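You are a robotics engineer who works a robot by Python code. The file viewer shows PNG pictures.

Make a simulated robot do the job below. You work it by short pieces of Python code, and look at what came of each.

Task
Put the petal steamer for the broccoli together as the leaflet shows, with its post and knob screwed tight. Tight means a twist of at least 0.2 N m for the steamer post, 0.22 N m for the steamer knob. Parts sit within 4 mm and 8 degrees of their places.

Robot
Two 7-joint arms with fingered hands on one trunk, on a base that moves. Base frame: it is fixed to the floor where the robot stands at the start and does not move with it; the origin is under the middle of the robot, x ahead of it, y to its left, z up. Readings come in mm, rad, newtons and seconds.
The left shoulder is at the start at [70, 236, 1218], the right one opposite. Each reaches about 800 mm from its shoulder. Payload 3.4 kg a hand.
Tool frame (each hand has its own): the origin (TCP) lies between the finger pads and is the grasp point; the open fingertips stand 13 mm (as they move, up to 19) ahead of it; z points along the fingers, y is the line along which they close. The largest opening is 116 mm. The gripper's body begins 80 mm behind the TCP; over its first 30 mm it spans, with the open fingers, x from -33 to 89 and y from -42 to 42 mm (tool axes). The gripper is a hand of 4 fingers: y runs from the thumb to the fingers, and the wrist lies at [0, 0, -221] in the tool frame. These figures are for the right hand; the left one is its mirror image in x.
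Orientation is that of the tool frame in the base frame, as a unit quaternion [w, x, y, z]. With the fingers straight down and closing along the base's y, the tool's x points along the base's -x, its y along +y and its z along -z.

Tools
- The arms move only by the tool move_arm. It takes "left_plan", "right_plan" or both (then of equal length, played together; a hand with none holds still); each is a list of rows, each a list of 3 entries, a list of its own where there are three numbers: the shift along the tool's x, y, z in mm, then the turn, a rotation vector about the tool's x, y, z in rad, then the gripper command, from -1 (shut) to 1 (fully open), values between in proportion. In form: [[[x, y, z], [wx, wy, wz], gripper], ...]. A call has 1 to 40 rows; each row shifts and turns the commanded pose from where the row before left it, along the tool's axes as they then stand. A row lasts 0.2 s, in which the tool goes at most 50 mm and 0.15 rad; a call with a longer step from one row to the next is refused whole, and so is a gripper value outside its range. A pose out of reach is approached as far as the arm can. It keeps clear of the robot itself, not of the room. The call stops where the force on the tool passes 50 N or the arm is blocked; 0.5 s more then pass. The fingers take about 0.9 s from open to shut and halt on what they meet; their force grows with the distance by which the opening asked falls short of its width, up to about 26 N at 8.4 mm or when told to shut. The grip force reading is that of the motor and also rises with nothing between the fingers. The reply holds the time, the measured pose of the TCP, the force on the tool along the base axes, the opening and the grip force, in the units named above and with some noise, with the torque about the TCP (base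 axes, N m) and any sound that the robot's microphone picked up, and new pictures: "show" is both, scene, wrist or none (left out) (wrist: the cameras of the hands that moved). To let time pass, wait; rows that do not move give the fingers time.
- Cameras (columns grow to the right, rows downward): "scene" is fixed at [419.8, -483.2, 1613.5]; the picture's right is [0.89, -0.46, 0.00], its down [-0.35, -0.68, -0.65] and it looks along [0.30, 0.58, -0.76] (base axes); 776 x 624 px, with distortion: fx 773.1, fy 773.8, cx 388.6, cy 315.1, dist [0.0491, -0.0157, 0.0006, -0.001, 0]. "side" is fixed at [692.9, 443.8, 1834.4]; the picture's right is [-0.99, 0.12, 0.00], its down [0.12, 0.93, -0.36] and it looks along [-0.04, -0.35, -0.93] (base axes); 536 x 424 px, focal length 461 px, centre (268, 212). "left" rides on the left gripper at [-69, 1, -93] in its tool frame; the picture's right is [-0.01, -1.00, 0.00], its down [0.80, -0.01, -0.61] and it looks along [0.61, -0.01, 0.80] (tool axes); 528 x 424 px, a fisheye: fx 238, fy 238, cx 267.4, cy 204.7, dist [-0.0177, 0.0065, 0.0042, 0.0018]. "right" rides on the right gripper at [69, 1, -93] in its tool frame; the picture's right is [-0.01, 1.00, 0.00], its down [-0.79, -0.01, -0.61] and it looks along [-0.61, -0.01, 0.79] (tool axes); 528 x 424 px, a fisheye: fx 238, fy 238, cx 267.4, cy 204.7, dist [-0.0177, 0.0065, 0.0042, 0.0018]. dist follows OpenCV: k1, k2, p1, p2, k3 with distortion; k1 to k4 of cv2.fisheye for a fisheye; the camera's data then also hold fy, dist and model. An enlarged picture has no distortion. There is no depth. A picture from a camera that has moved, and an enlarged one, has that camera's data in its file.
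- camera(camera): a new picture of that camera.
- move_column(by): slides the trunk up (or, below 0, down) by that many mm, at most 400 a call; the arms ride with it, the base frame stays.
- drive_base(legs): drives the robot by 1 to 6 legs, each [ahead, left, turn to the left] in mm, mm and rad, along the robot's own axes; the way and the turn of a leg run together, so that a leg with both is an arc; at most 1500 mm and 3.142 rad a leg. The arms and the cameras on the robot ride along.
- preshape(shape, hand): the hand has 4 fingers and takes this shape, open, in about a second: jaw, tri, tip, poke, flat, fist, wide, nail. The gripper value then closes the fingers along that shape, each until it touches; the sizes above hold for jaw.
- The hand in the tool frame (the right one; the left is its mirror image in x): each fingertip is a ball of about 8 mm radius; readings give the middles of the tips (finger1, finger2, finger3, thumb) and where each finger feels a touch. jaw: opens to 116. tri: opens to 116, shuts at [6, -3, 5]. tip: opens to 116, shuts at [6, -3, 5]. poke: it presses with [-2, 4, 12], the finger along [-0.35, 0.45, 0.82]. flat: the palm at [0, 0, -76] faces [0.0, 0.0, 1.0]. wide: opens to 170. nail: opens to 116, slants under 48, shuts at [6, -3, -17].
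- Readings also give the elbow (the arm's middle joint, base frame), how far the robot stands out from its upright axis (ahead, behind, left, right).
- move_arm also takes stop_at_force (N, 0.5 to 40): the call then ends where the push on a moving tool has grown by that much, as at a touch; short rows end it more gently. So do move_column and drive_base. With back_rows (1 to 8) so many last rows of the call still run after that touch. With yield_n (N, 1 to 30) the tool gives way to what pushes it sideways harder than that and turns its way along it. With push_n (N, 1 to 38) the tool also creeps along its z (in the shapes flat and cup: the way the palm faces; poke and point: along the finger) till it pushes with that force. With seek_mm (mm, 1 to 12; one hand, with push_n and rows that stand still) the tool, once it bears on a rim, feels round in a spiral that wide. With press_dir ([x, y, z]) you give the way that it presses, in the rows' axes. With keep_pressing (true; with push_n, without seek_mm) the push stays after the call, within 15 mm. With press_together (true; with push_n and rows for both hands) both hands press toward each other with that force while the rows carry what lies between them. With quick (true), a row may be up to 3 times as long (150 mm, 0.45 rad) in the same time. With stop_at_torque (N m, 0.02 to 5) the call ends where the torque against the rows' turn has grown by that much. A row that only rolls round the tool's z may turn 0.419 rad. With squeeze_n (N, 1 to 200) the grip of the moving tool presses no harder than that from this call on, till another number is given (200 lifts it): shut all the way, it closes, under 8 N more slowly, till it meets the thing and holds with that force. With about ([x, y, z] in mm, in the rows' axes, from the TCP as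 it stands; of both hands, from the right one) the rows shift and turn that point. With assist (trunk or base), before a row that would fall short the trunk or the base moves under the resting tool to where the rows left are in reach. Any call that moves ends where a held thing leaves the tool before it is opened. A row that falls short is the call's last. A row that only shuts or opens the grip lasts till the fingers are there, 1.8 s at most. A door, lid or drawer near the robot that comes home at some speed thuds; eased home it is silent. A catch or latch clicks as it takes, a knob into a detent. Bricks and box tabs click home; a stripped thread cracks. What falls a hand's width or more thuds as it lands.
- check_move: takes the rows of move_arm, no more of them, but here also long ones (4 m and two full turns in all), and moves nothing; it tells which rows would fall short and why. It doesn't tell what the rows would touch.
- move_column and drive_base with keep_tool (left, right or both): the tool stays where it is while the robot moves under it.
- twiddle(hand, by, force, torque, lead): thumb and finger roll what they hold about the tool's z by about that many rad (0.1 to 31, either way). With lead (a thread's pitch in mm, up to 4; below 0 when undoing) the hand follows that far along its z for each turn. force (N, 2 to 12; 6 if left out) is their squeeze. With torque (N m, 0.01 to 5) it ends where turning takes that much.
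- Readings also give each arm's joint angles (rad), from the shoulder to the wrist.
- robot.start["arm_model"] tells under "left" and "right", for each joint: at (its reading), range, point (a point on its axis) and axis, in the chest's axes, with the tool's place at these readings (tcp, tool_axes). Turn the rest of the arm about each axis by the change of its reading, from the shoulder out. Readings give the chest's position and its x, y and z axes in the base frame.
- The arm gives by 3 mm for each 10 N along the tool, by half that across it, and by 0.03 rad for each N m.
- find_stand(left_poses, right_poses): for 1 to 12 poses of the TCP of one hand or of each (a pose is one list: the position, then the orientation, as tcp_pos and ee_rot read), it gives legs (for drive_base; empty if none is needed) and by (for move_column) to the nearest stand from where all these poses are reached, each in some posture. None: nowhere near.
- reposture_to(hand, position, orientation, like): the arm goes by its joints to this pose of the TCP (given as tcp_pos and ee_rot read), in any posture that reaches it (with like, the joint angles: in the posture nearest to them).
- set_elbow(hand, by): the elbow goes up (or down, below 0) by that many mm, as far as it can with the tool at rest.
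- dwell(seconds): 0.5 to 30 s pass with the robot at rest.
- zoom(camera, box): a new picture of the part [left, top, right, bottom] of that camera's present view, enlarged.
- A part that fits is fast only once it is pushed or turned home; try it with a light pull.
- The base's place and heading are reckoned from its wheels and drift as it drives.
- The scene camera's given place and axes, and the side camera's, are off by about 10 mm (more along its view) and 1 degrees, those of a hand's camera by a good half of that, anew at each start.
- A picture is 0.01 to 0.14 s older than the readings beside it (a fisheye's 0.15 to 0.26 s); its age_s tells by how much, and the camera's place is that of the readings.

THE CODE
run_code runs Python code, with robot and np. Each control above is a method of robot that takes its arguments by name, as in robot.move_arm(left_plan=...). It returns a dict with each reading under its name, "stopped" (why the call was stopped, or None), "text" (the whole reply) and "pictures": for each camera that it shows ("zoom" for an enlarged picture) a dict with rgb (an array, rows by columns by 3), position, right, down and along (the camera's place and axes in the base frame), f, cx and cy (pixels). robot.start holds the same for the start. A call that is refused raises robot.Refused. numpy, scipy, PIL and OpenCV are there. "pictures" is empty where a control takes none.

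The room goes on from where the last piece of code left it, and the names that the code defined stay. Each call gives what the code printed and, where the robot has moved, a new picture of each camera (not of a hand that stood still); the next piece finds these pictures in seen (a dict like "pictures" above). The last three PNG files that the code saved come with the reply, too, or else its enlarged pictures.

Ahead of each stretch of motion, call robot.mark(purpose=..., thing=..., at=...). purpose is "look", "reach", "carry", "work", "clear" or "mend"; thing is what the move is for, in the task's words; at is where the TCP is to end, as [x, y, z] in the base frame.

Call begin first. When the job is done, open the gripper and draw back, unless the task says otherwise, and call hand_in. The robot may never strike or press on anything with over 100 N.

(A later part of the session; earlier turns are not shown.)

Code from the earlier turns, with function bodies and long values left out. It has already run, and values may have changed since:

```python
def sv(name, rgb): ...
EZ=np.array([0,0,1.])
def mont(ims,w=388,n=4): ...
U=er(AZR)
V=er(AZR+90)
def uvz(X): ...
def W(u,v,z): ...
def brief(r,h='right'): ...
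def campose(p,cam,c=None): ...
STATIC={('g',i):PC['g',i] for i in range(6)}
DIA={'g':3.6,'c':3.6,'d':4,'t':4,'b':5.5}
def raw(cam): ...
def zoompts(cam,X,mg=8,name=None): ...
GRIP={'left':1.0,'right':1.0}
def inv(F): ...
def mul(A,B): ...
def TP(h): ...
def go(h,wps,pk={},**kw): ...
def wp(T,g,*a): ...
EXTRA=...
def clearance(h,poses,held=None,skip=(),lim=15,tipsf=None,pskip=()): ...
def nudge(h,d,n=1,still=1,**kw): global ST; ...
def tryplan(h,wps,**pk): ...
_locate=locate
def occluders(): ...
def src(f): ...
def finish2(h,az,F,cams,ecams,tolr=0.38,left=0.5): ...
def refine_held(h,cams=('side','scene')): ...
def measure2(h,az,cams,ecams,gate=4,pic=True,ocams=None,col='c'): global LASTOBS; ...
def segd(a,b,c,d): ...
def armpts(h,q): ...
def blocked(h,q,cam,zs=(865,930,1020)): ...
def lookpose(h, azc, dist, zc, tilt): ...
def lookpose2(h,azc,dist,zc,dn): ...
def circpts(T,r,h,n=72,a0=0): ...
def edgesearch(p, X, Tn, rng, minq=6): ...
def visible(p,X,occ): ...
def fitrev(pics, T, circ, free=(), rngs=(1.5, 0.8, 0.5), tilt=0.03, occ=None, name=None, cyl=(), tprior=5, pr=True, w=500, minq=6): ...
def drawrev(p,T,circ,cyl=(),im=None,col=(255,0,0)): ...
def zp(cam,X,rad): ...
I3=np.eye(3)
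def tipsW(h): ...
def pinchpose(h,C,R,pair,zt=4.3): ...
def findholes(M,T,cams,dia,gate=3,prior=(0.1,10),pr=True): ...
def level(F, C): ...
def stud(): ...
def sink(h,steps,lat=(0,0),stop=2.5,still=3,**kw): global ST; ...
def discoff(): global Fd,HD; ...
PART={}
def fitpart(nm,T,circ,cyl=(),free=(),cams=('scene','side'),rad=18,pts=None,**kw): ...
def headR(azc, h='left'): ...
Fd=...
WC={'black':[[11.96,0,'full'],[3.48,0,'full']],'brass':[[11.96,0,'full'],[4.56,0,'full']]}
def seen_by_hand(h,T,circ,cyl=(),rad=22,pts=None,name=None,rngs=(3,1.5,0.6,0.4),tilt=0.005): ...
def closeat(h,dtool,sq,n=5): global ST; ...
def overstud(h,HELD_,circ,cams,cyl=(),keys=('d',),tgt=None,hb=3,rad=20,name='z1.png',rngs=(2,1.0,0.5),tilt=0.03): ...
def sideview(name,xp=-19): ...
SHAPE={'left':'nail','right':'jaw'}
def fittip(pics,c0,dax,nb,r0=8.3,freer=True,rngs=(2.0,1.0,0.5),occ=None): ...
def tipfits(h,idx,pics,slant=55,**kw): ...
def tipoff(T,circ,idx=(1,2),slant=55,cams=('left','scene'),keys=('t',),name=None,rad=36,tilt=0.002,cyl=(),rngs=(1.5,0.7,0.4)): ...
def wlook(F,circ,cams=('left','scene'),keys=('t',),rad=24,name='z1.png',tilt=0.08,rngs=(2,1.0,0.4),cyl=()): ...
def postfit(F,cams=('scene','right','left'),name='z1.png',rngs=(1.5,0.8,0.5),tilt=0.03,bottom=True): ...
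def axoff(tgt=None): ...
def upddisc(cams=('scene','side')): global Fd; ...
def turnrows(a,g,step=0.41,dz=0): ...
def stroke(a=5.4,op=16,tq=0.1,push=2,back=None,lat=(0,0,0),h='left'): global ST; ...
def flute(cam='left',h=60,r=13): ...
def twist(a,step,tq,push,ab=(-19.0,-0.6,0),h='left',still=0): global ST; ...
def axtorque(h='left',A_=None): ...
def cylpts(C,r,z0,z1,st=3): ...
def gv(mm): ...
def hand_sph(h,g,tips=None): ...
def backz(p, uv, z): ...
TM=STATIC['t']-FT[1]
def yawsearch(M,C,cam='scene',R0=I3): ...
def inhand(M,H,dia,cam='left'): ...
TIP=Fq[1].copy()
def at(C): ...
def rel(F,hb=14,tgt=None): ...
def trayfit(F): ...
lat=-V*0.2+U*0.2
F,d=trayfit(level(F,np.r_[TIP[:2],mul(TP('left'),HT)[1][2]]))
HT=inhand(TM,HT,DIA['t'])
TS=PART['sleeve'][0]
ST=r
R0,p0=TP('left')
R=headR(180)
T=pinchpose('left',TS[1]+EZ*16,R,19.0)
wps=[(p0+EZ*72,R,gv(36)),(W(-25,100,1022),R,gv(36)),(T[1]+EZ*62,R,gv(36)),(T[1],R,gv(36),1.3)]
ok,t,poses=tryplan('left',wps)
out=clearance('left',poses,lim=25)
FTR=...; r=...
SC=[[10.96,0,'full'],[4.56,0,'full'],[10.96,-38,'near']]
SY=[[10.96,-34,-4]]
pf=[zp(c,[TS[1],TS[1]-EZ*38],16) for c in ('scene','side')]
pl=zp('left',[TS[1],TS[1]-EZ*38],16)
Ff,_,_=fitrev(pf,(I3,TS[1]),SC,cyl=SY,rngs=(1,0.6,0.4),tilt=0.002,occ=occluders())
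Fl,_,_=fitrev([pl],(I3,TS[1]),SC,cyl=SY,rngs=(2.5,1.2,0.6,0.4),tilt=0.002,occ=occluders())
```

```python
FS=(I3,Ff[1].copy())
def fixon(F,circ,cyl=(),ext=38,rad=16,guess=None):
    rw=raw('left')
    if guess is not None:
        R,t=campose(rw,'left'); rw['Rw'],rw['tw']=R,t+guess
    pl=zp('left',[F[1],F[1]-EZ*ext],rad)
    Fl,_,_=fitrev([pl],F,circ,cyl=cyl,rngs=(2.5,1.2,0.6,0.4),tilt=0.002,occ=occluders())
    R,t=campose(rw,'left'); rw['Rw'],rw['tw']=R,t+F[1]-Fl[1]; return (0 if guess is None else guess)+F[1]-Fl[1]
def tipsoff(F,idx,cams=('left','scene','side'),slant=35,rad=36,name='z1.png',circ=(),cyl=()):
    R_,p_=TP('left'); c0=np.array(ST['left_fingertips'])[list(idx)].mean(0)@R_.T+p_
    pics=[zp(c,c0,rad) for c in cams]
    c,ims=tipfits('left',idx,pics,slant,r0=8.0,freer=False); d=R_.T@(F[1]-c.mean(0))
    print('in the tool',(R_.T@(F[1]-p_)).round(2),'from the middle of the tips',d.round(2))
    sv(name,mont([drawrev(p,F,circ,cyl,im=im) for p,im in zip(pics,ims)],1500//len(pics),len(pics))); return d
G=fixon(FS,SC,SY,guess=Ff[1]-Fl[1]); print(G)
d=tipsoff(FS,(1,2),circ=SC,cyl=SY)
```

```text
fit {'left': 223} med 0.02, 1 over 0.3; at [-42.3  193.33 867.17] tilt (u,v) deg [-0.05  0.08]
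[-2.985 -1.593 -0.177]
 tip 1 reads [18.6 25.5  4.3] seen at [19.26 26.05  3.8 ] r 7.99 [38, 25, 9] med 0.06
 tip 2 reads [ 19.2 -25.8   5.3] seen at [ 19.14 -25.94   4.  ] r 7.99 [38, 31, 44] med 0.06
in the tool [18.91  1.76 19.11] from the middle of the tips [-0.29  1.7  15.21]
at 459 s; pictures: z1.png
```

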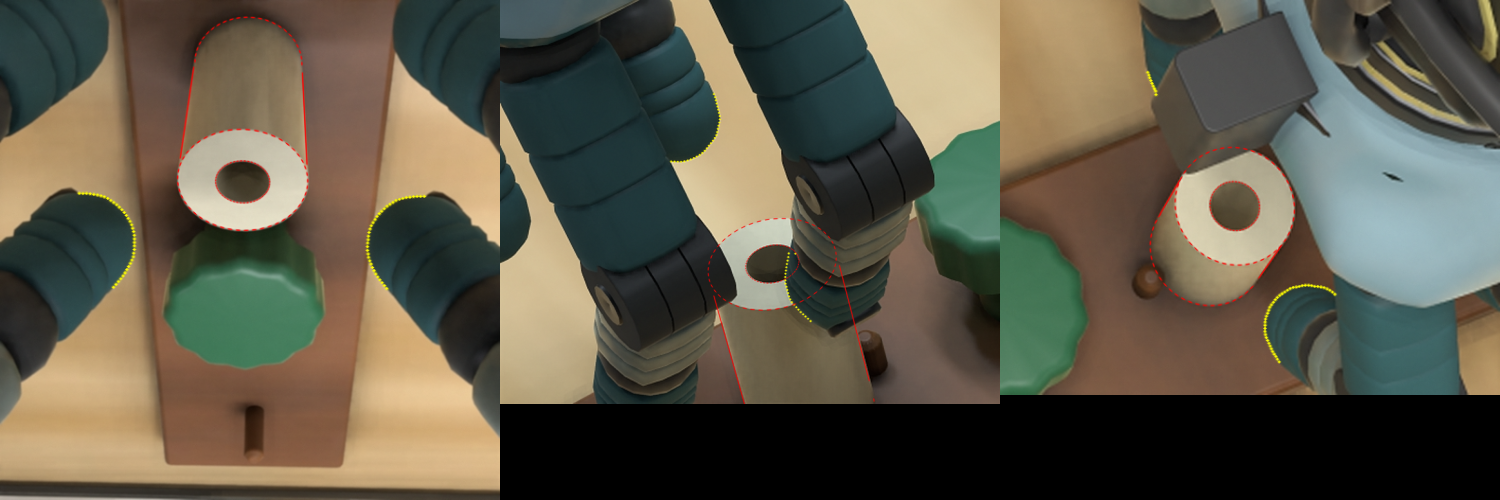

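```python
R0,p0=TP('left')
rows=[[[-0.15,0.9,8],[0,0,0],GRIP['left']],[[-0.1,0.5,11],[0,0,0],gv(31)],[[0,0,5.2],[0,0,0],gv(31)]]+[[[0,0,0],[0,0,0],gv(31)]]*4
r=robot.move_arm(left_plan=rows); ST=r; GRIP['left']=gv(31); brief(r,'left'); raw('scene'); raw('side')
G=fixon(FS,SC,SY,guess=G)
d=tipsoff(FS,(1,2),circ=SC,cyl=SY)
```

```text
t 460.2 stop None pos [504.5, 248.4, 865.3] F [-0.3, -0.1, -0.1] T [-0.01, -0.01, 0.02] open 29.5 grip 0.0 q [1.035, 0.742, -1.599, 2.096, 1.025, -1.436, -0.178]
fit {'left': 223} med 0.03, 0 over 0.3; at [-44.61 192.69 867.68] tilt (u,v) deg [-0.03 -0.  ]
 tip 1 reads [19.8 22.5  5.4] seen at [19.12 22.99  4.03] r 7.99 [38, 25, 7] med 0.07
 tip 2 reads [ 18.6 -22.8   5.3] seen at [ 19.   -23.52   4.05] r 7.99 [38, 12, 45] med 0.08
in the tool [20.54 -0.97 -4.79] from the middle of the tips [ 1.48 -0.71 -8.83]
at 460 s; pictures: scene, left, side, z1.png
```

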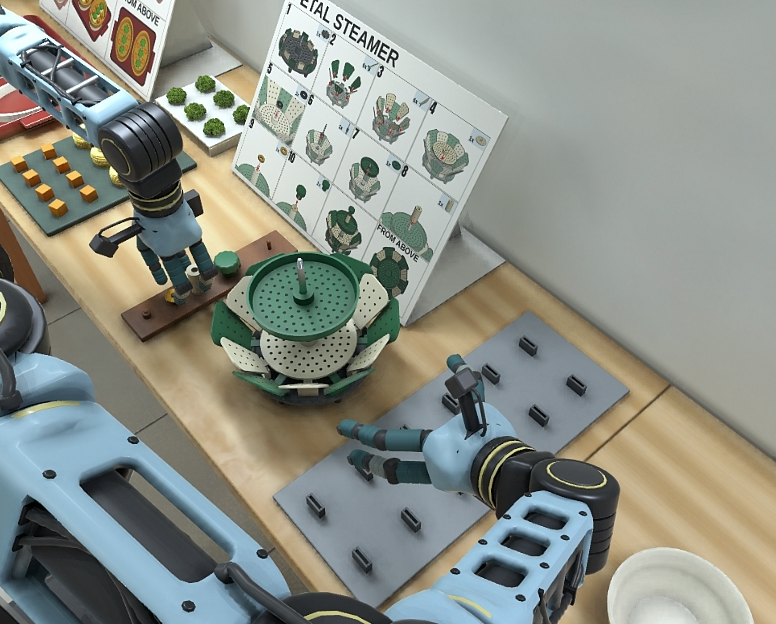

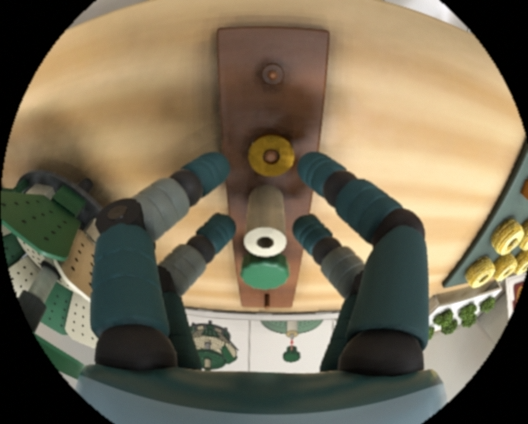

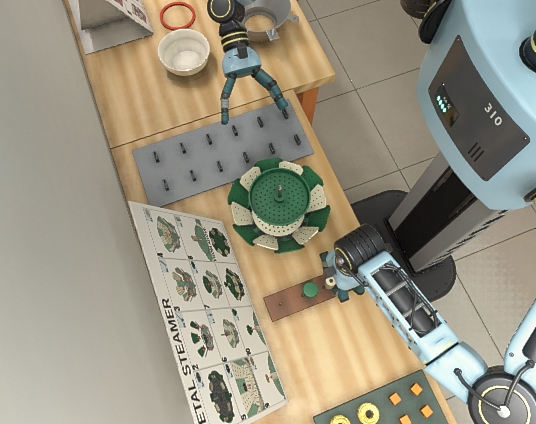

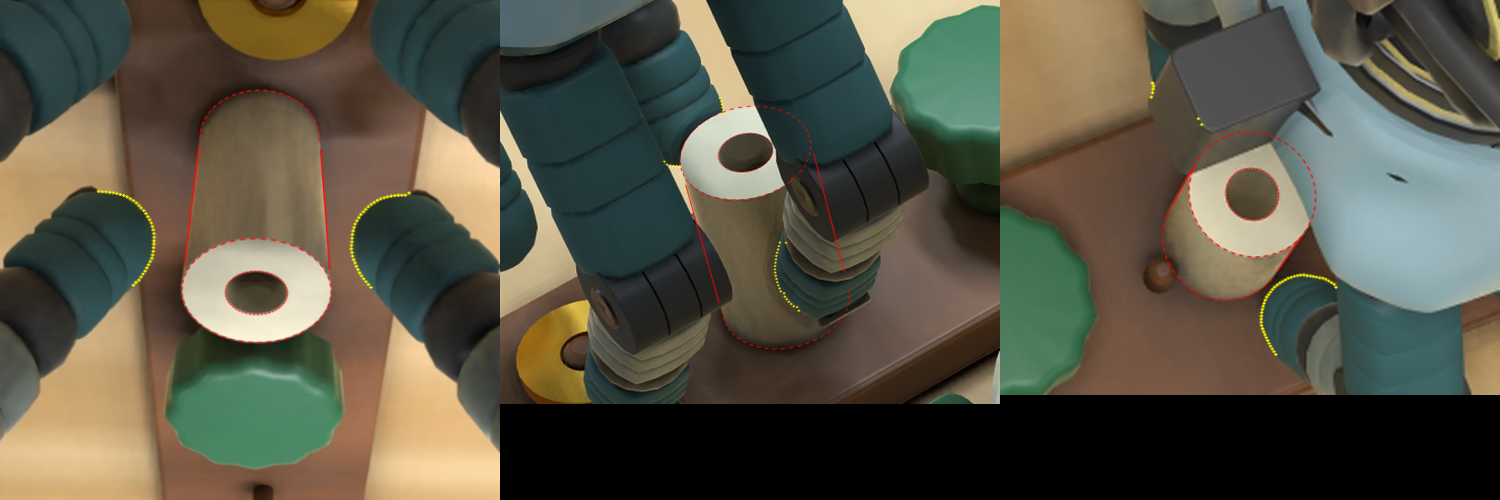

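```python
R0,p0=TP('left')
r=nudge('left',R0@np.array([1.1,-0.4,0]),n=1,still=4); raw('scene'); raw('side')
G=fixon(FS,SC,SY,guess=G)
d=tipsoff(FS,(1,2),circ=SC,cyl=SY)
```

```text
t 461.3 stop None pos [506.4, 248.0, 864.8] F [0.5, -0.1, -0.1] T [0.02, 0.03, 0.01] open 29.5 grip 0.2 q [1.037, 0.747, -1.597, 2.094, 1.03, -1.436, -0.185]
fit {'left': 223} med 0.03, 1 over 0.3; at [-42.3  194.59 866.89] tilt (u,v) deg [-0.06  0.02]
 tip 1 reads [19.8 22.5  5.4] seen at [19.18 23.01  4.09] r 7.99 [38, 25, 7] med 0.08
 tip 2 reads [ 18.6 -22.8   5.3] seen at [ 19.06 -23.52   4.11] r 7.99 [38, 14, 44] med 0.07
in the tool [18.96  0.59 -3.92] from the middle of the tips [-0.16  0.84 -8.03]
at 461 s; pictures: scene, side, z1.png
```

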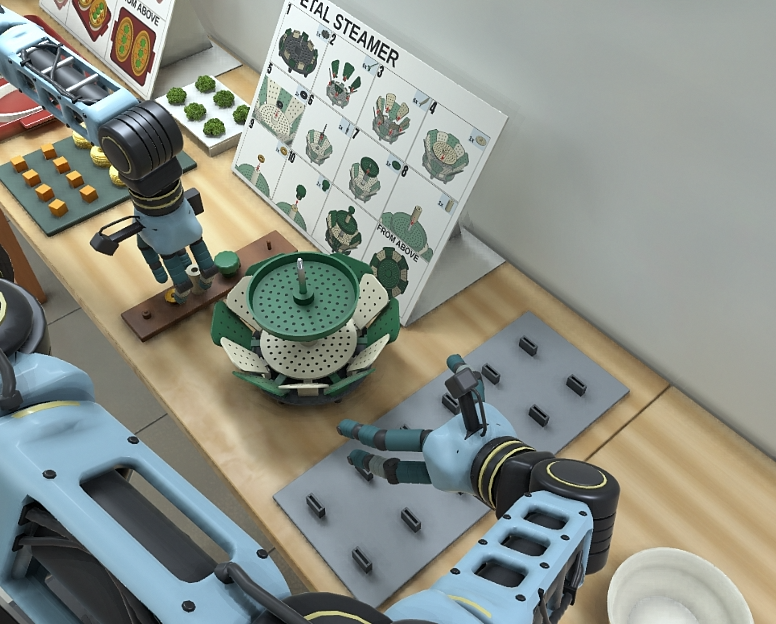

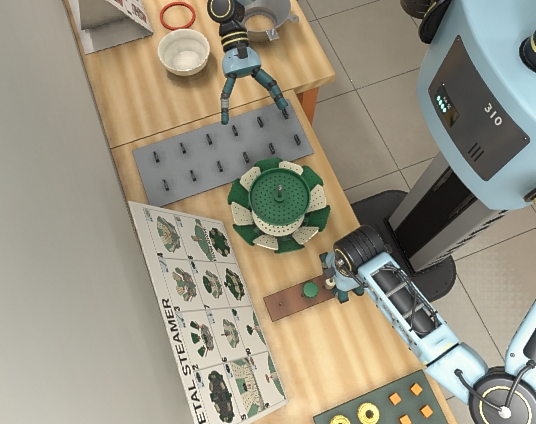

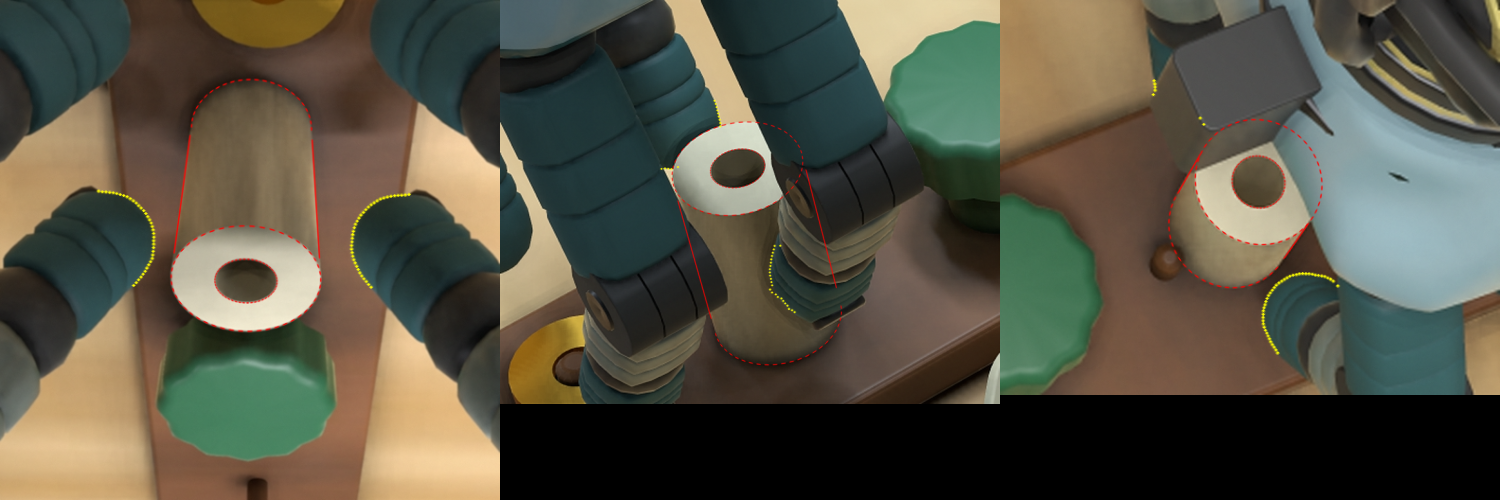

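```python
HS=mul(inv(TP('left')),FS)
r=robot.move_arm(left_plan=[[[0,0,0],[0,0,0],-1]]*4,squeeze_n=6); ST=r; GRIP['left']=-1; brief(r,'left'); print(r['left_fingertips'],r.get('left_touch'))
def inhandrev(H,circ,cyl=(),ext=38,rad=16,name='z1.png',tilt=0.05,rngs=(2,1.0,0.5)):
    raw('left'); T=TP('left'); F=mul(T,H); pl=zp('left',[F[1],F[1]-F[0][:,2]*ext],rad)
    F,_,_=fitrev([pl],F,circ,cyl=cyl,rngs=rngs,tilt=tilt,occ=occluders(),name=name,w=600,pr=False); H=mul(inv(T),F)
    print('in the hand',H[1].round(2),'axis',H[0][:,2].round(3)); return H
print(HS[1].round(2),HS[0][:,2].round(3)); HS=inhandrev(HS,SC,SY)
```

```text
t 463.5 stop None pos [506.3, 248.0, 864.7] F [-0.2, -0.3, 0.1] T [-0.01, 0.01, -0.01] open 3.1 grip 6.3 q [1.037, 0.747, -1.597, 2.094, 1.03, -1.436, -0.185]
[[-19.1, 8.3, 4.5], [19.5, 15.5, 4.2], [19.2, -15.6, 3.4], [-18.5, -4.1, 3.8]] [None, [17.9, 10.2, 4.3], [19.1, -10.6, 3.6], None]
[18.96  0.59 -3.92] [ 0.004  0.    -1.   ]
in the hand [18.91 -0.21 -4.69] axis [ 0.002  0.001 -1.   ]
at 464 s; pictures: scene, left, side, z1.png
```

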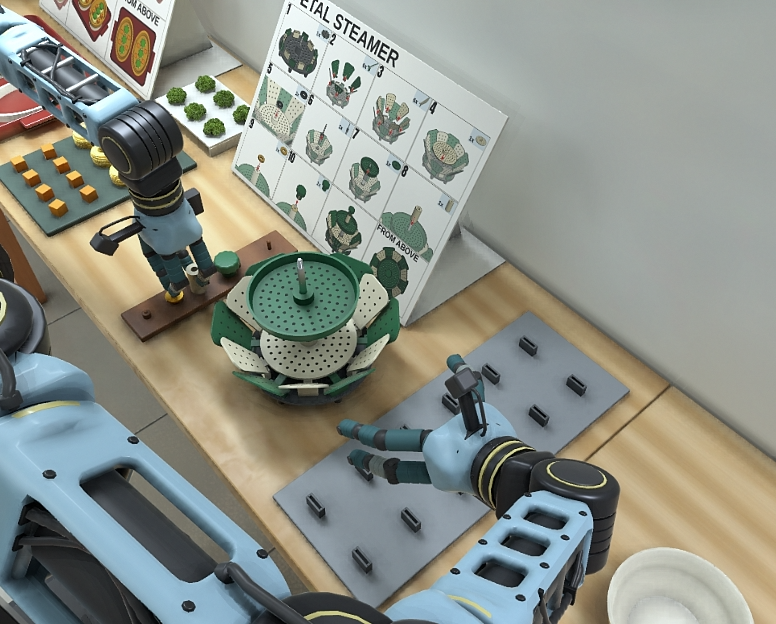

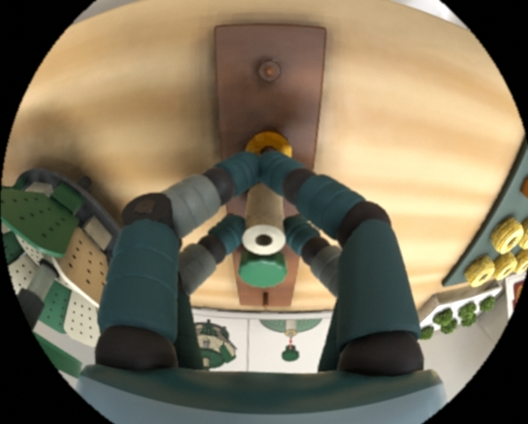

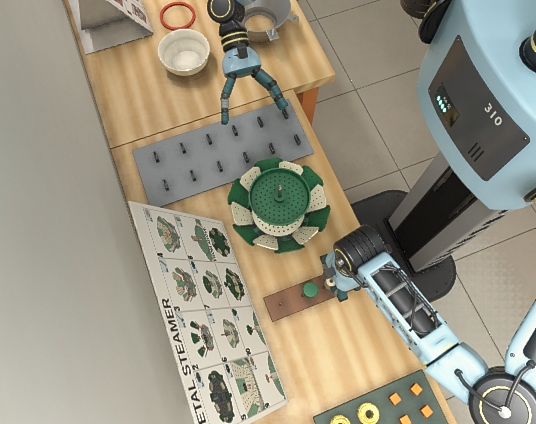

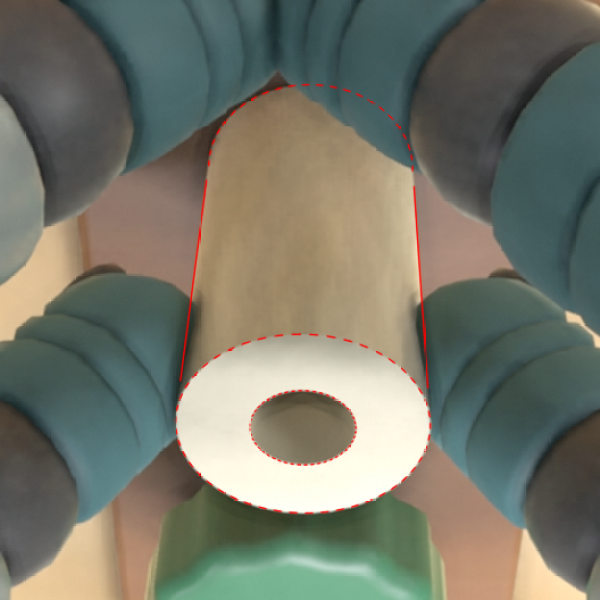

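```python
def fixtip(name=None):
    global TIP
    raw('scene'); raw('side'); g=np.r_[(Fd[1]+TIPD)[:2],1005.9]
    pics=[zp(c,[g-EZ*14,g+EZ*2],9) for c in ('scene','side')]
    Fq,_,_=fitrev(pics,(I3,g),[[2.04,0,'full']],cyl=[[4.0,-28,-14]],rngs=(0.6,0.4,0.3),tilt=0.002,tprior=1,occ=occluders(),name=name,w=520); TIP=Fq[1].copy(); return TIP
TIPD=-V*0.52-U*0.02
upddisc(); fixtip()
EXTRA.pop('sleeve',None)
raw('left'); T0=TP('left'); F0=mul(T0,HS)
def at(C): return mul(level(F0,C),inv(HS))
Cend=TIP+EZ*(38+5)
robot.mark(purpose='carry',thing='cream sleeve',at=[float(x) for x in at(TIP+EZ*(991-1005.9))[1]])
wps=[wp(at(F0[1]+EZ*45),-1),wp(at(W(-36,170,985)),-1),wp(at(W(-18,90,1060)),-1),wp(at(Cend+EZ*16+V*6),-1),wp(at(Cend),-1,1.5)]
ok,t,poses=tryplan('left',wps); print(ok,t,len(poses)); out=clearance('left',poses,lim=25)
for p,R_,g in poses: print(uvz(R_@(HS[1]+[0,0,38])+p).round(0),end=' ')
r=go('left',wps,still=4); print(r['left_fingertips'],r.get('left_touch'))
HS=inhandrev(HS,SC,SY,name=None)
F,d=overstud('left',HS,SC,('scene','side','left'),cyl=SY,keys=('t',),tgt=TIP,hb=38,rad=16,tilt=0.02)
```

```text
disc at [  2.     2.93 876.15] turned since start deg -8.98 tilt [-0.05  0.  ]
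fit {'scene': 78, 'side': 61} med 0.09, 2 over 0.3; at [   2.      2.37 1005.9 ] tilt (u,v) deg [-0.    0.02]
True every row is in reach 11
left clearances {('hand', 'knob'): (24.8, 1)}
[-41. 195. 850.] [-41. 193. 880.] [-38. 182. 913.] [-35. 167. 946.] [-30. 143. 972.] [-24. 117. 997.] [ -18.   90. 1018.] [ -10.   56. 1024.] [  -2.   24. 1025.] [   2.    5. 1019.] [   2.    2. 1011.] t 466.6 stop None pos [593.7, 69.9, 1044.4] F [-0.8, 0.6, -0.7] T [-0.01, -0.02, 0.01] open 3.1 grip 5.6 q [1.443, 0.035, -1.412, 1.597, 1.44, -1.724, -0.035]
[[-19.1, 8.3, 4.5], [19.5, 15.5, 4.2], [19.2, -15.6, 3.4], [-18.5, -4.1, 3.8]] [None, [18.2, 10.3, 3.5], [19.2, -10.0, 4.0], None]
in the hand [19.04 -0.19 -4.67] axis [ 0.004  0.001 -1.   ]
fit {'scene': 84, 'side': 123, 'left': 148} med 0.05, 17 over 0.3; at [   2.08    0.05 1047.94] tilt (u,v) deg [-0.17  0.08]
bottom from the tip (u,v,z) [ 0.2  -2.37  4.04] in the tool [19.69 -0.16 -4.02]
at 467 s; pictures: scene, left, side, z1.png
```

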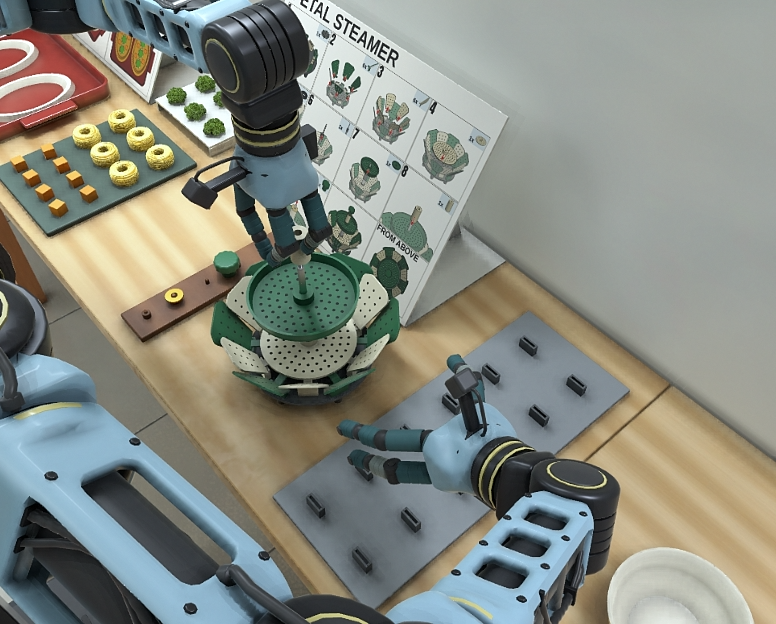

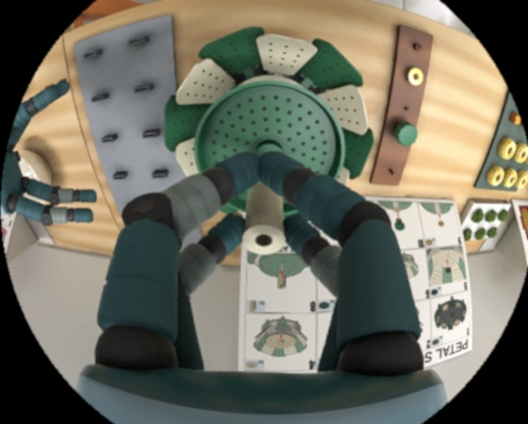

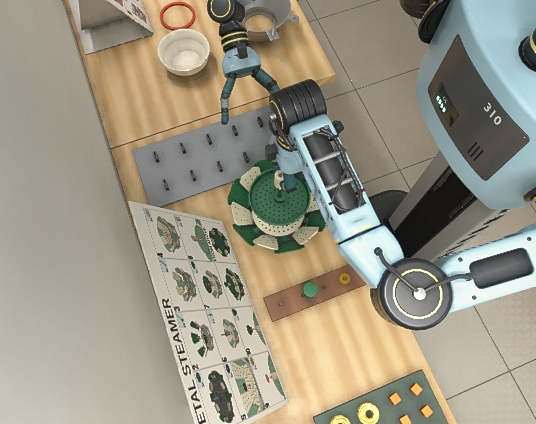

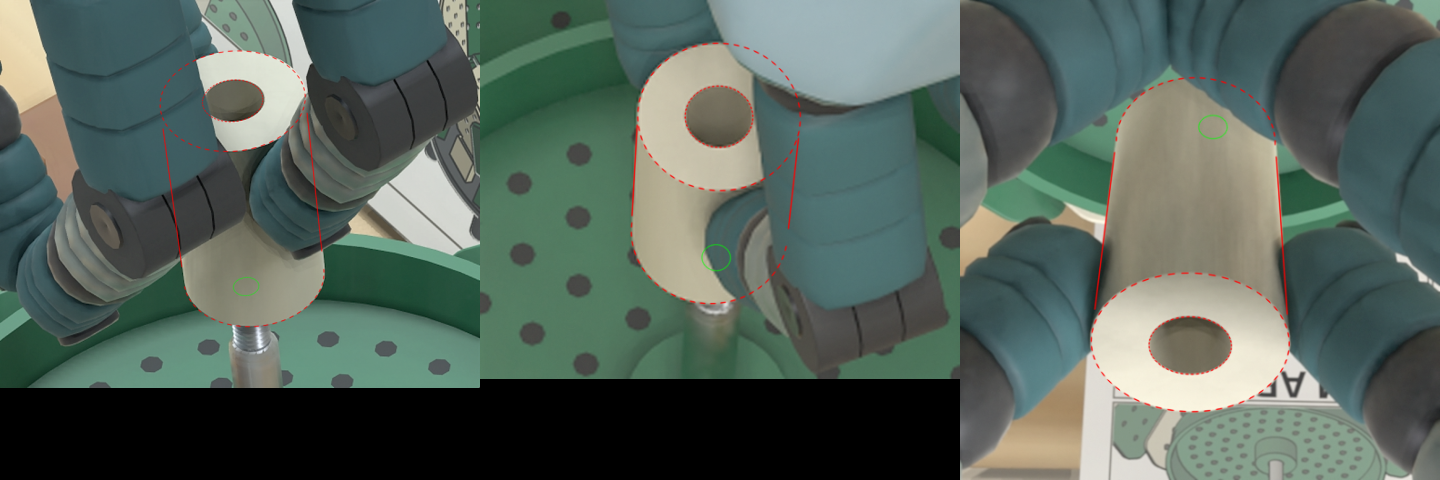

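```python
r=nudge('left',V*1.8-U*0.1-EZ*2.2,n=1,still=4)
F,d=overstud('left',HS,SC,('scene','side','left'),cyl=SY,keys=('t',),tgt=TIP,hb=38,rad=16,tilt=0.02)
```

```text
t 467.7 stop None pos [593.0, 73.2, 1041.5] F [0.6, -0.1, -0.4] T [0.01, -0.01, 0.03] open 3.1 grip 6.2 q [1.438, 0.042, -1.415, 1.604, 1.436, -1.721, -0.033]
fit {'scene': 87, 'side': 122, 'left': 149} med 0.06, 21 over 0.3; at [   1.74    1.72 1045.36] tilt (u,v) deg [-0.02  0.07]
bottom from the tip (u,v,z) [-0.24 -0.69  1.46] in the tool [19.41 -0.24 -4.27]
at 468 s; pictures: scene, side, z1.png
```

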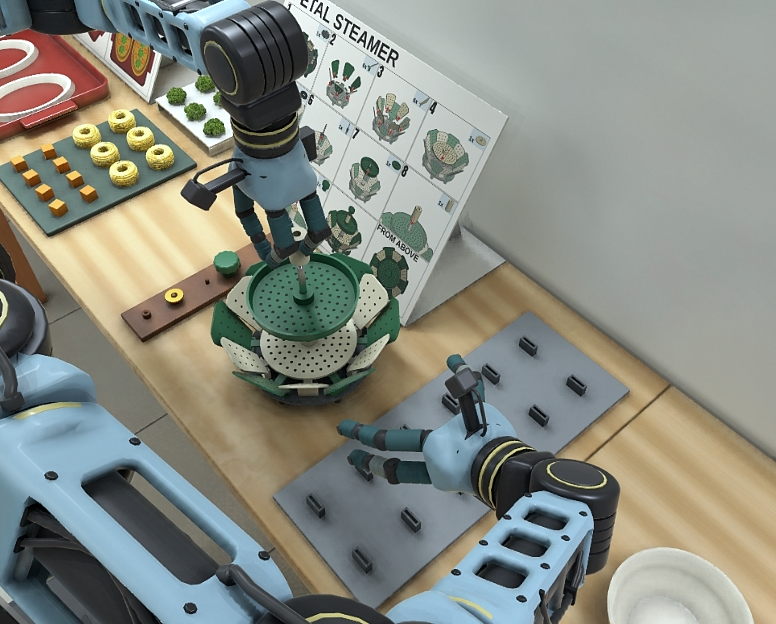

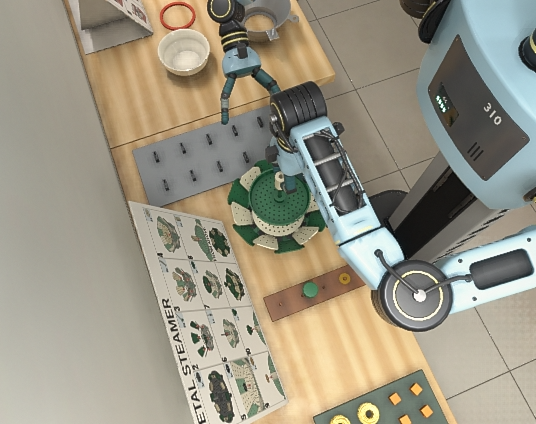

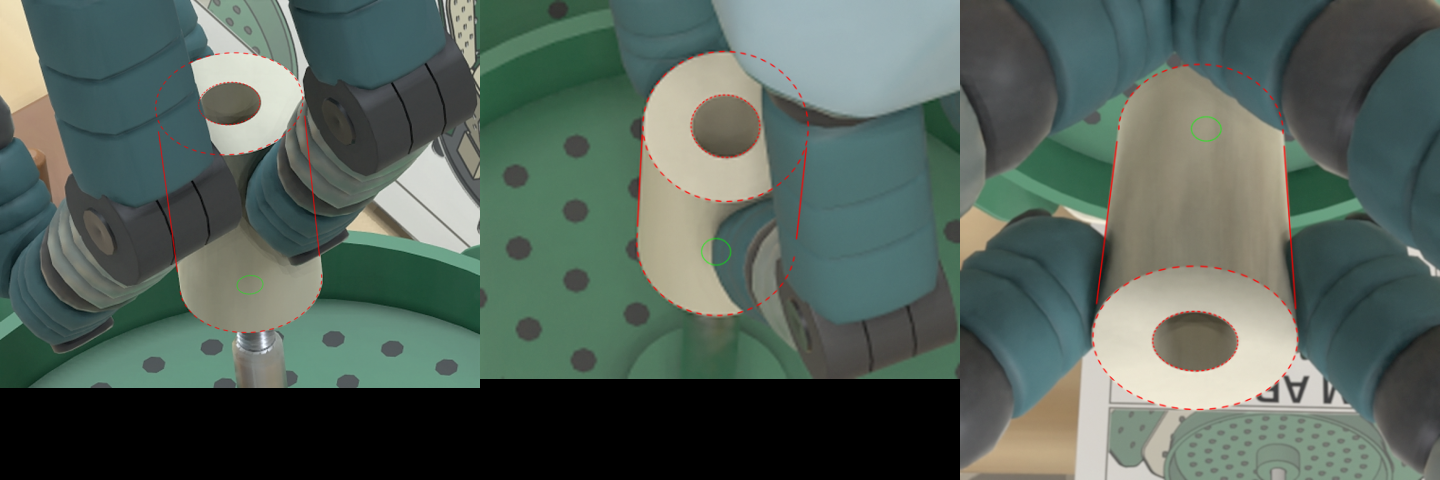

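```python
lat=V*0.4+U*0.0
r=sink('left',[1.5,2,3,3,2.5,2,2,3,4],lat=lat[:2],stop=3.0,still=3)
HS=inhandrev(HS,SC,SY,name=None,tilt=0.1)
F,d=overstud('left',HS,SC,('scene','side','left'),cyl=SY,keys=('t',),tgt=TIP,hb=38,rad=16,tilt=0.04)
```

```text
t 470.3 stop None pos [591.9, 73.5, 1018.1] F [-0.6, -0.5, 0.1] T [0.01, -0.01, 0.0] open 3.1 grip 6.1 q [1.4, 0.051, -1.449, 1.607, 1.4, -1.686, -0.038]
mean force [0.08, 0.16, -0.17] [None, [17.6, 9.7, 4.2], [18.6, -10.0, 4.3], None]
in the hand [19.16 -0.19 -4.55] axis [ 0.004  0.001 -1.   ]
fit {'scene': 93, 'side': 122, 'left': 150} med 0.08, 12 over 0.3; at [   1.74    2.59 1022.6 ] tilt (u,v) deg [0.1  0.06]
bottom from the tip (u,v,z) [ -0.32   0.18 -21.3 ] in the tool [19.24 -0.22 -4.37]
at 470 s; pictures: scene, left, side, z1.png
```

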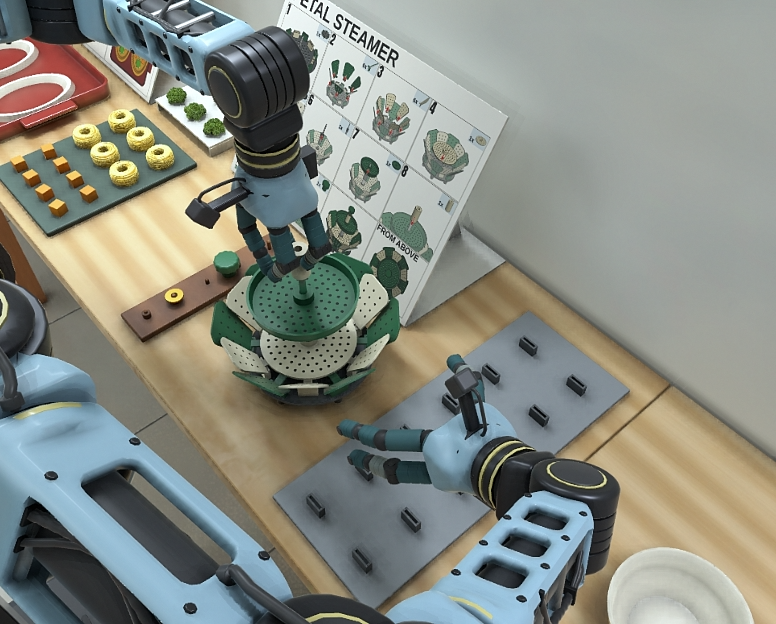

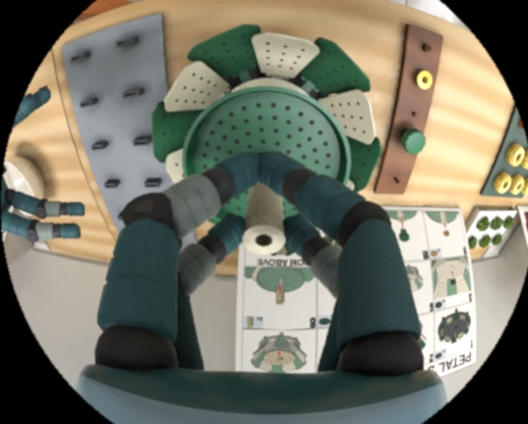

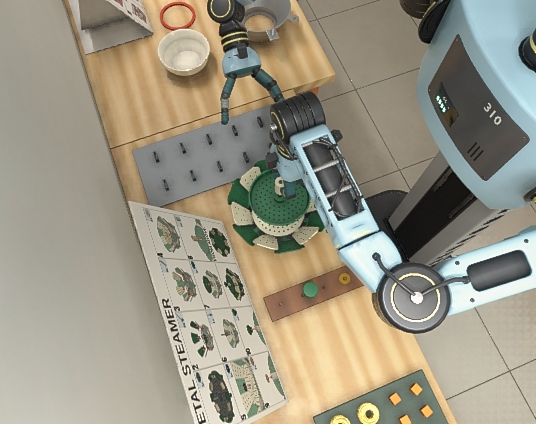

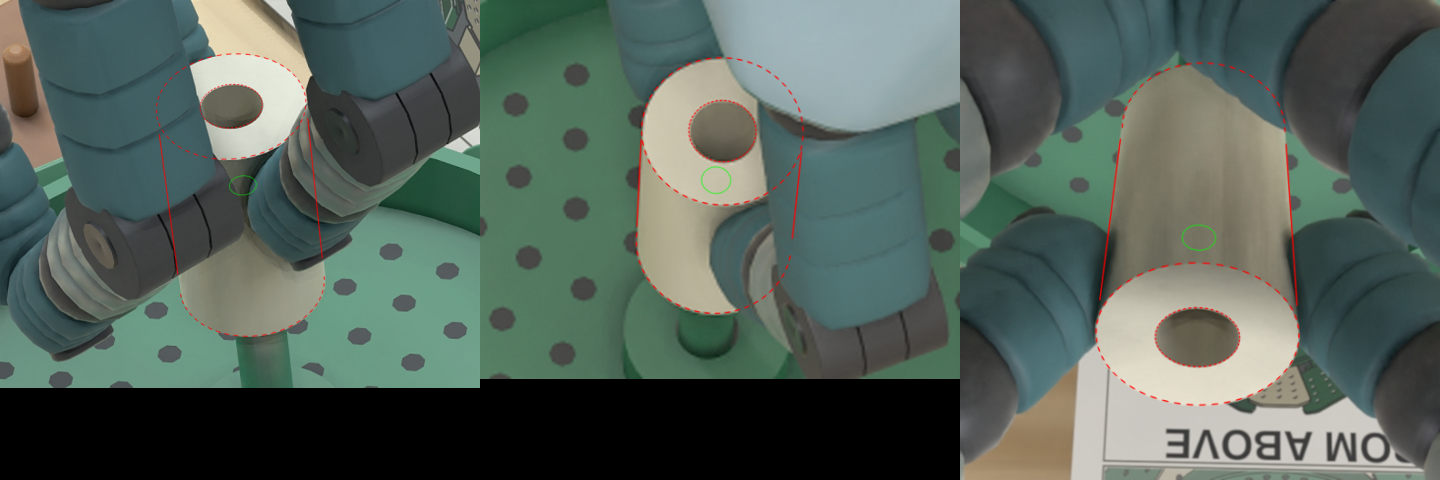

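```python
r=sink('left',[3,5,5,5,5,4,2.5,1.5,0.8],stop=3.0,still=3)
F,d=overstud('left',HS,SC,('scene','side','left'),cyl=SY,keys=('t',),tgt=TIP,hb=38,rad=16,tilt=0.04)
```

```text
t 472.9 stop None pos [592.2, 72.4, 988.0] F [1.0, -0.4, -0.8] T [0.0, 0.0, -0.01] open 3.1 grip 6.0 q [1.351, 0.056, -1.496, 1.599, 1.347, -1.635, -0.047]
mean force [0.58, -0.36, 0.01] [None, [17.8, 10.1, 3.9], [18.6, -10.7, 4.0], None]
fit {'scene': 88, 'side': 122, 'left': 145} med 0.08, 28 over 0.3; at [  1.37   2.69 990.89] tilt (u,v) deg [-0.02 -0.12]
bottom from the tip (u,v,z) [ -0.61   0.4  -53.01] in the tool [19.44 -0.17 -4.29]
at 473 s; pictures: scene, left, side, z1.png
```

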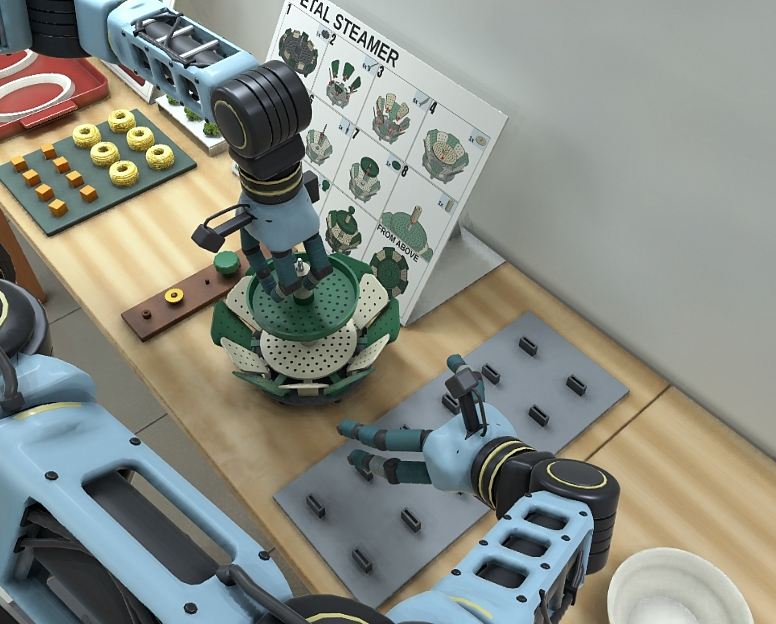

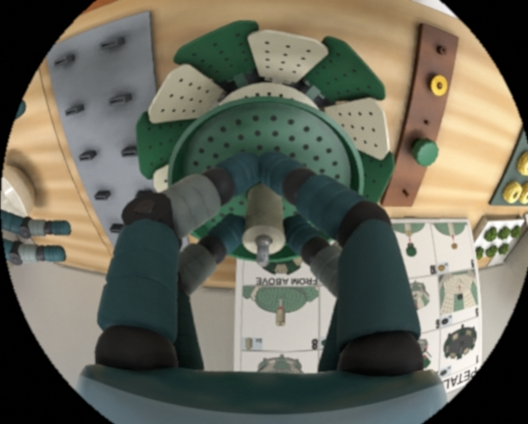

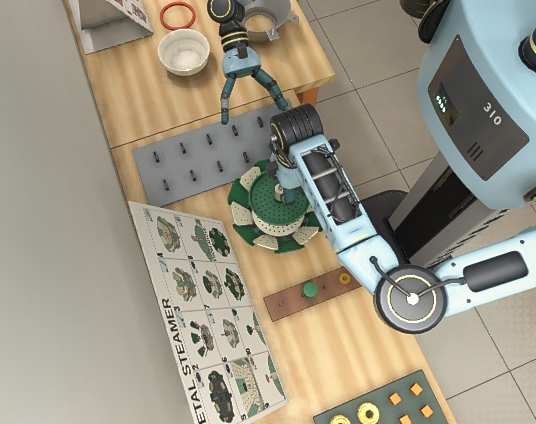

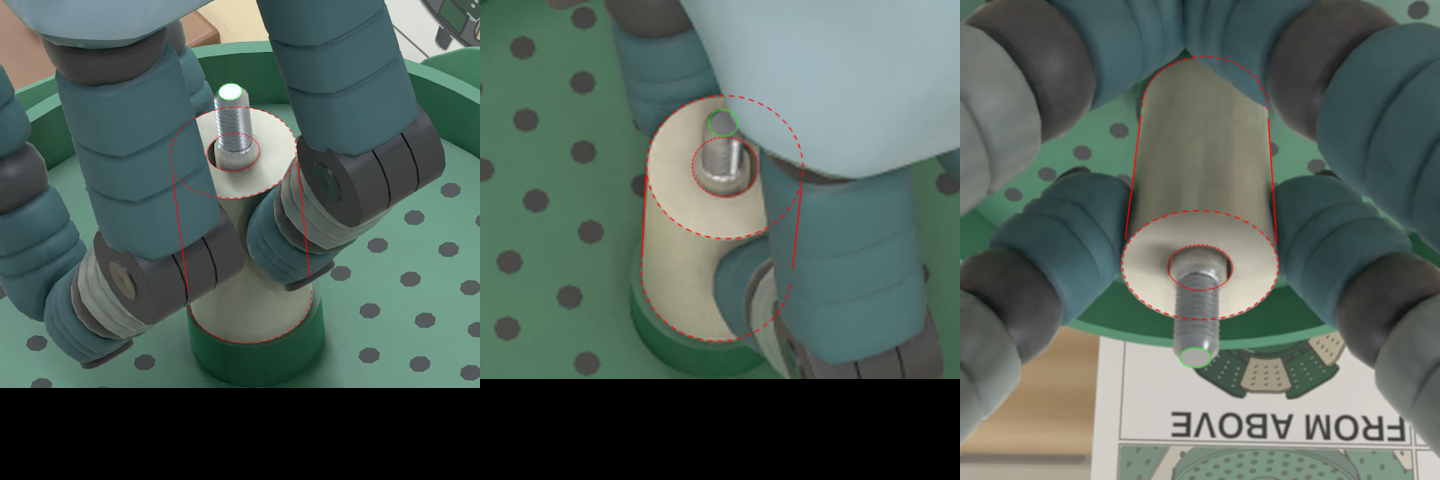

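```python
EXTRA['sleeve2']=cylpts(TIP,11,953,991)
TB=PART['brass'][0]; print(uvz(TB[1]),PART['brass'][1])
raw('left'); R0,p0=TP('left')
robot.mark(purpose='clear',thing='cream sleeve',at=[float(x) for x in p0+EZ*45])
r=robot.preshape(shape='nail',hand='left'); ST=r; SHAPE['left']='nail'; GRIP['left']=1.0; brief(r,'left'); raw('left'); R0,p0=TP('left')
R=headR(180); T=pinchpose('left',TB[1]+EZ*14,R,-19.0,zt=-10.5); print(uvz(T[1]))
wps=[(p0+EZ*44,R,1.0),(W(-45,110,1005),R,gv(70)),(np.r_[T[1][:2],935],R,gv(36)),(T[1]+EZ*40,R,gv(36),2),(T[1],R,gv(36),1.8)]
ok,t,poses=tryplan('left',wps); print(ok,t,len(poses)); out=clearance('left',poses,lim=25)
print([(uvz(p).round(0).tolist(),round((g+1)*58)) for p,_,g in poses])
```

```text
[-79.019 195.027 840.283] [[np.float64(11.964304646749145), 0, 'full'], [np.float64(4.563969173647059), 0, 'full'], [12, np.float64(0.06542676884397051), 'near']]
t 473.8 stop None pos [592.2, 72.5, 988.0] F [0.7, 0.7, 0.3] T [0.0, -0.02, -0.01] open 115.8 grip 0.0 q [1.351, 0.056, -1.496, 1.599, 1.347, -1.635, -0.047]
[-60.019 195.027 843.783]
True every row is in reach 13
left clearances {('hand', 'post'): (5.4, 3), ('hand', 'sleeve2'): (15.6, 3), ('hand', ('placed', 'g', 88)): (21.0, 11), ('hand', 'knob'): (22.5, 13), ('hand', 'brass'): (16.0, 13), ('hand', 'board'): (23.3, 13)}
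[([-16.0, 3.0, 1007.0], 116), ([-19.0, 14.0, 1024.0], 116), ([-28.0, 47.0, 1020.0], 97), ([-38.0, 83.0, 1011.0], 81), ([-46.0, 117.0, 997.0], 67), ([-52.0, 148.0, 974.0], 55), ([-57.0, 176.0, 949.0], 43), ([-60.0, 192.0, 927.0], 36), ([-60.0, 195.0, 907.0], 36), ([-60.0, 195.0, 887.0], 36), ([-60.0, 195.0, 867.0], 36), ([-60.0, 195.0, 851.0], 36), ([-60.0, 195.0, 844.0], 36)]
at 474 s; pictures: scene, left, side
```

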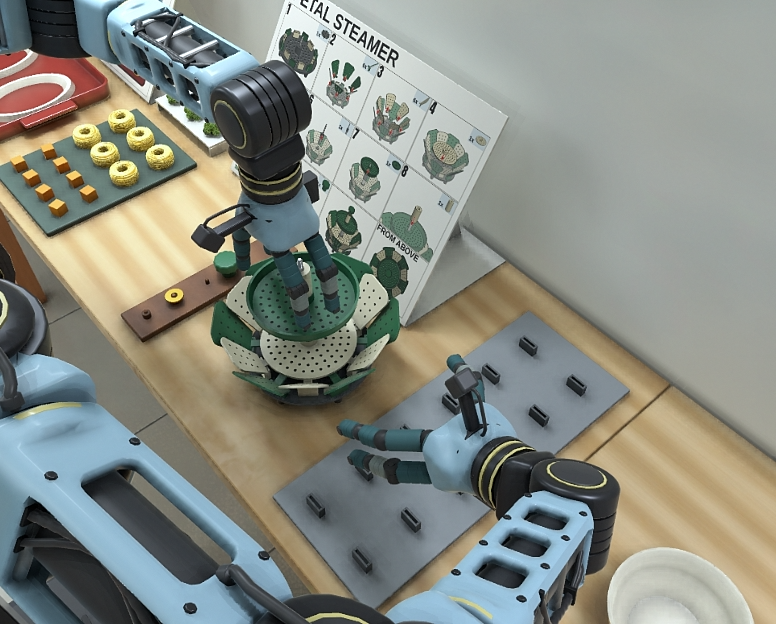

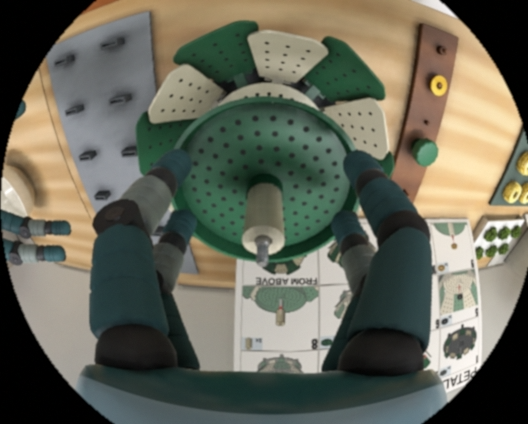

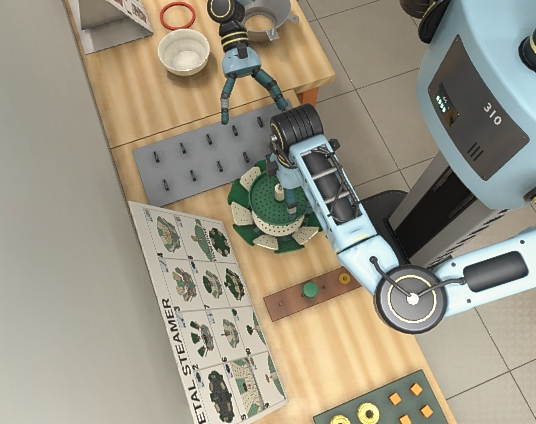

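```python
wps=[(p0+EZ*50,R,1.0),(W(-24,35,1040),R,gv(36)),(W(-45,125,1010),R,gv(36)),(np.r_[T[1][:2],935],R,gv(36)),(T[1]+EZ*40,R,gv(36),1.3),(T[1],R,gv(36),1.8)]
ok,t,poses=tryplan('left',wps); print(ok,t,len(poses)); out=clearance('left',poses,lim=25)
print([(uvz(p).round(0).tolist(),round((g+1)*58)) for p,_,g in poses]); o2=clearance('left',[(p,R_,1.0) for p,R_,g in poses[:8]],lim=25)
robot.mark(purpose='reach',thing='brass washer',at=[float(x) for x in T[1]-EZ*14])
r=go('left',wps,still=4); print(r['left_fingertips'])
raw('scene'); raw('side')
BC=WC['brass']
pf=[zp(c,TB[1],18) for c in ('scene','side')]
FB,_,_=fitrev(pf,(I3,TB[1]),BC,rngs=(1,0.6,0.4),tilt=0.003,tprior=1,occ=occluders())
G=fixon(FB,BC,ext=3,rad=18,guess=G)
d=tipsoff(FB,(0,3),slant=55,circ=BC,rad=42)
sv('z2.png',zp('left',[W(-125,195,835),W(10,195,840)],25)['rgb'])
```

```text
True every row is in reach 13
left clearances {('hand', ('placed', 'g', 88)): (20.9, 11), ('hand', 'knob'): (22.5, 13), ('hand', 'brass'): (16.0, 13), ('hand', 'board'): (23.3, 13)}
[([-16.0, 2.0, 1007.0], 116), ([-17.0, 7.0, 1032.0], 116), ([-25.0, 38.0, 1037.0], 36), ([-33.0, 72.0, 1028.0], 36), ([-41.0, 106.0, 1015.0], 36), ([-47.0, 136.0, 996.0], 36), ([-53.0, 162.0, 970.0], 36), ([-58.0, 184.0, 943.0], 36), ([-60.0, 194.0, 915.0], 36), ([-60.0, 195.0, 888.0], 36), ([-60.0, 195.0, 867.0], 36), ([-60.0, 195.0, 851.0], 36), ([-60.0, 195.0, 844.0], 36)]
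left clearances {('hand', 'post'): (12.0, 4), ('hand', 'sleeve2'): (22.8, 4)}
t 477.4 stop None pos [504.9, 249.2, 846.5] F [0.4, 1.1, 0.7] T [0.01, -0.01, -0.01] open 35.7 grip 0.1 q [1.061, 0.723, -1.681, 2.046, 1.016, -1.368, -0.173]
[[-18.4, 25.5, -16.6], [19.3, 25.3, -16.4], [18.9, -25.8, -15.8], [-19.2, -25.0, -17.1]]
fit {'scene': 73} med 0.01, 1 over 0.3; at [-78.11 195.41 840.9 ] tilt (u,v) deg [-0.  0.]
fit {'left': 131} med 0.01, 1 over 0.3; at [-78.44 193.63 840.58] tilt (u,v) deg [0. 0.]
 tip 0 reads [-18.4  25.5 -16.6] seen at [-18.    25.17 -17.23] r 8.00 [42, 32, 12] med 0.09
 tip 3 reads [-19.2 -25.  -17.1] seen at [-18.03 -25.26 -17.71] r 8.00 [42, 47, 12] med 0.06
in the tool [-15.5   -2.87   3.79] from the middle of the tips [ 2.51 -2.82 21.26]
at 477 s; pictures: scene, left, side, z1.png, z2.png
```

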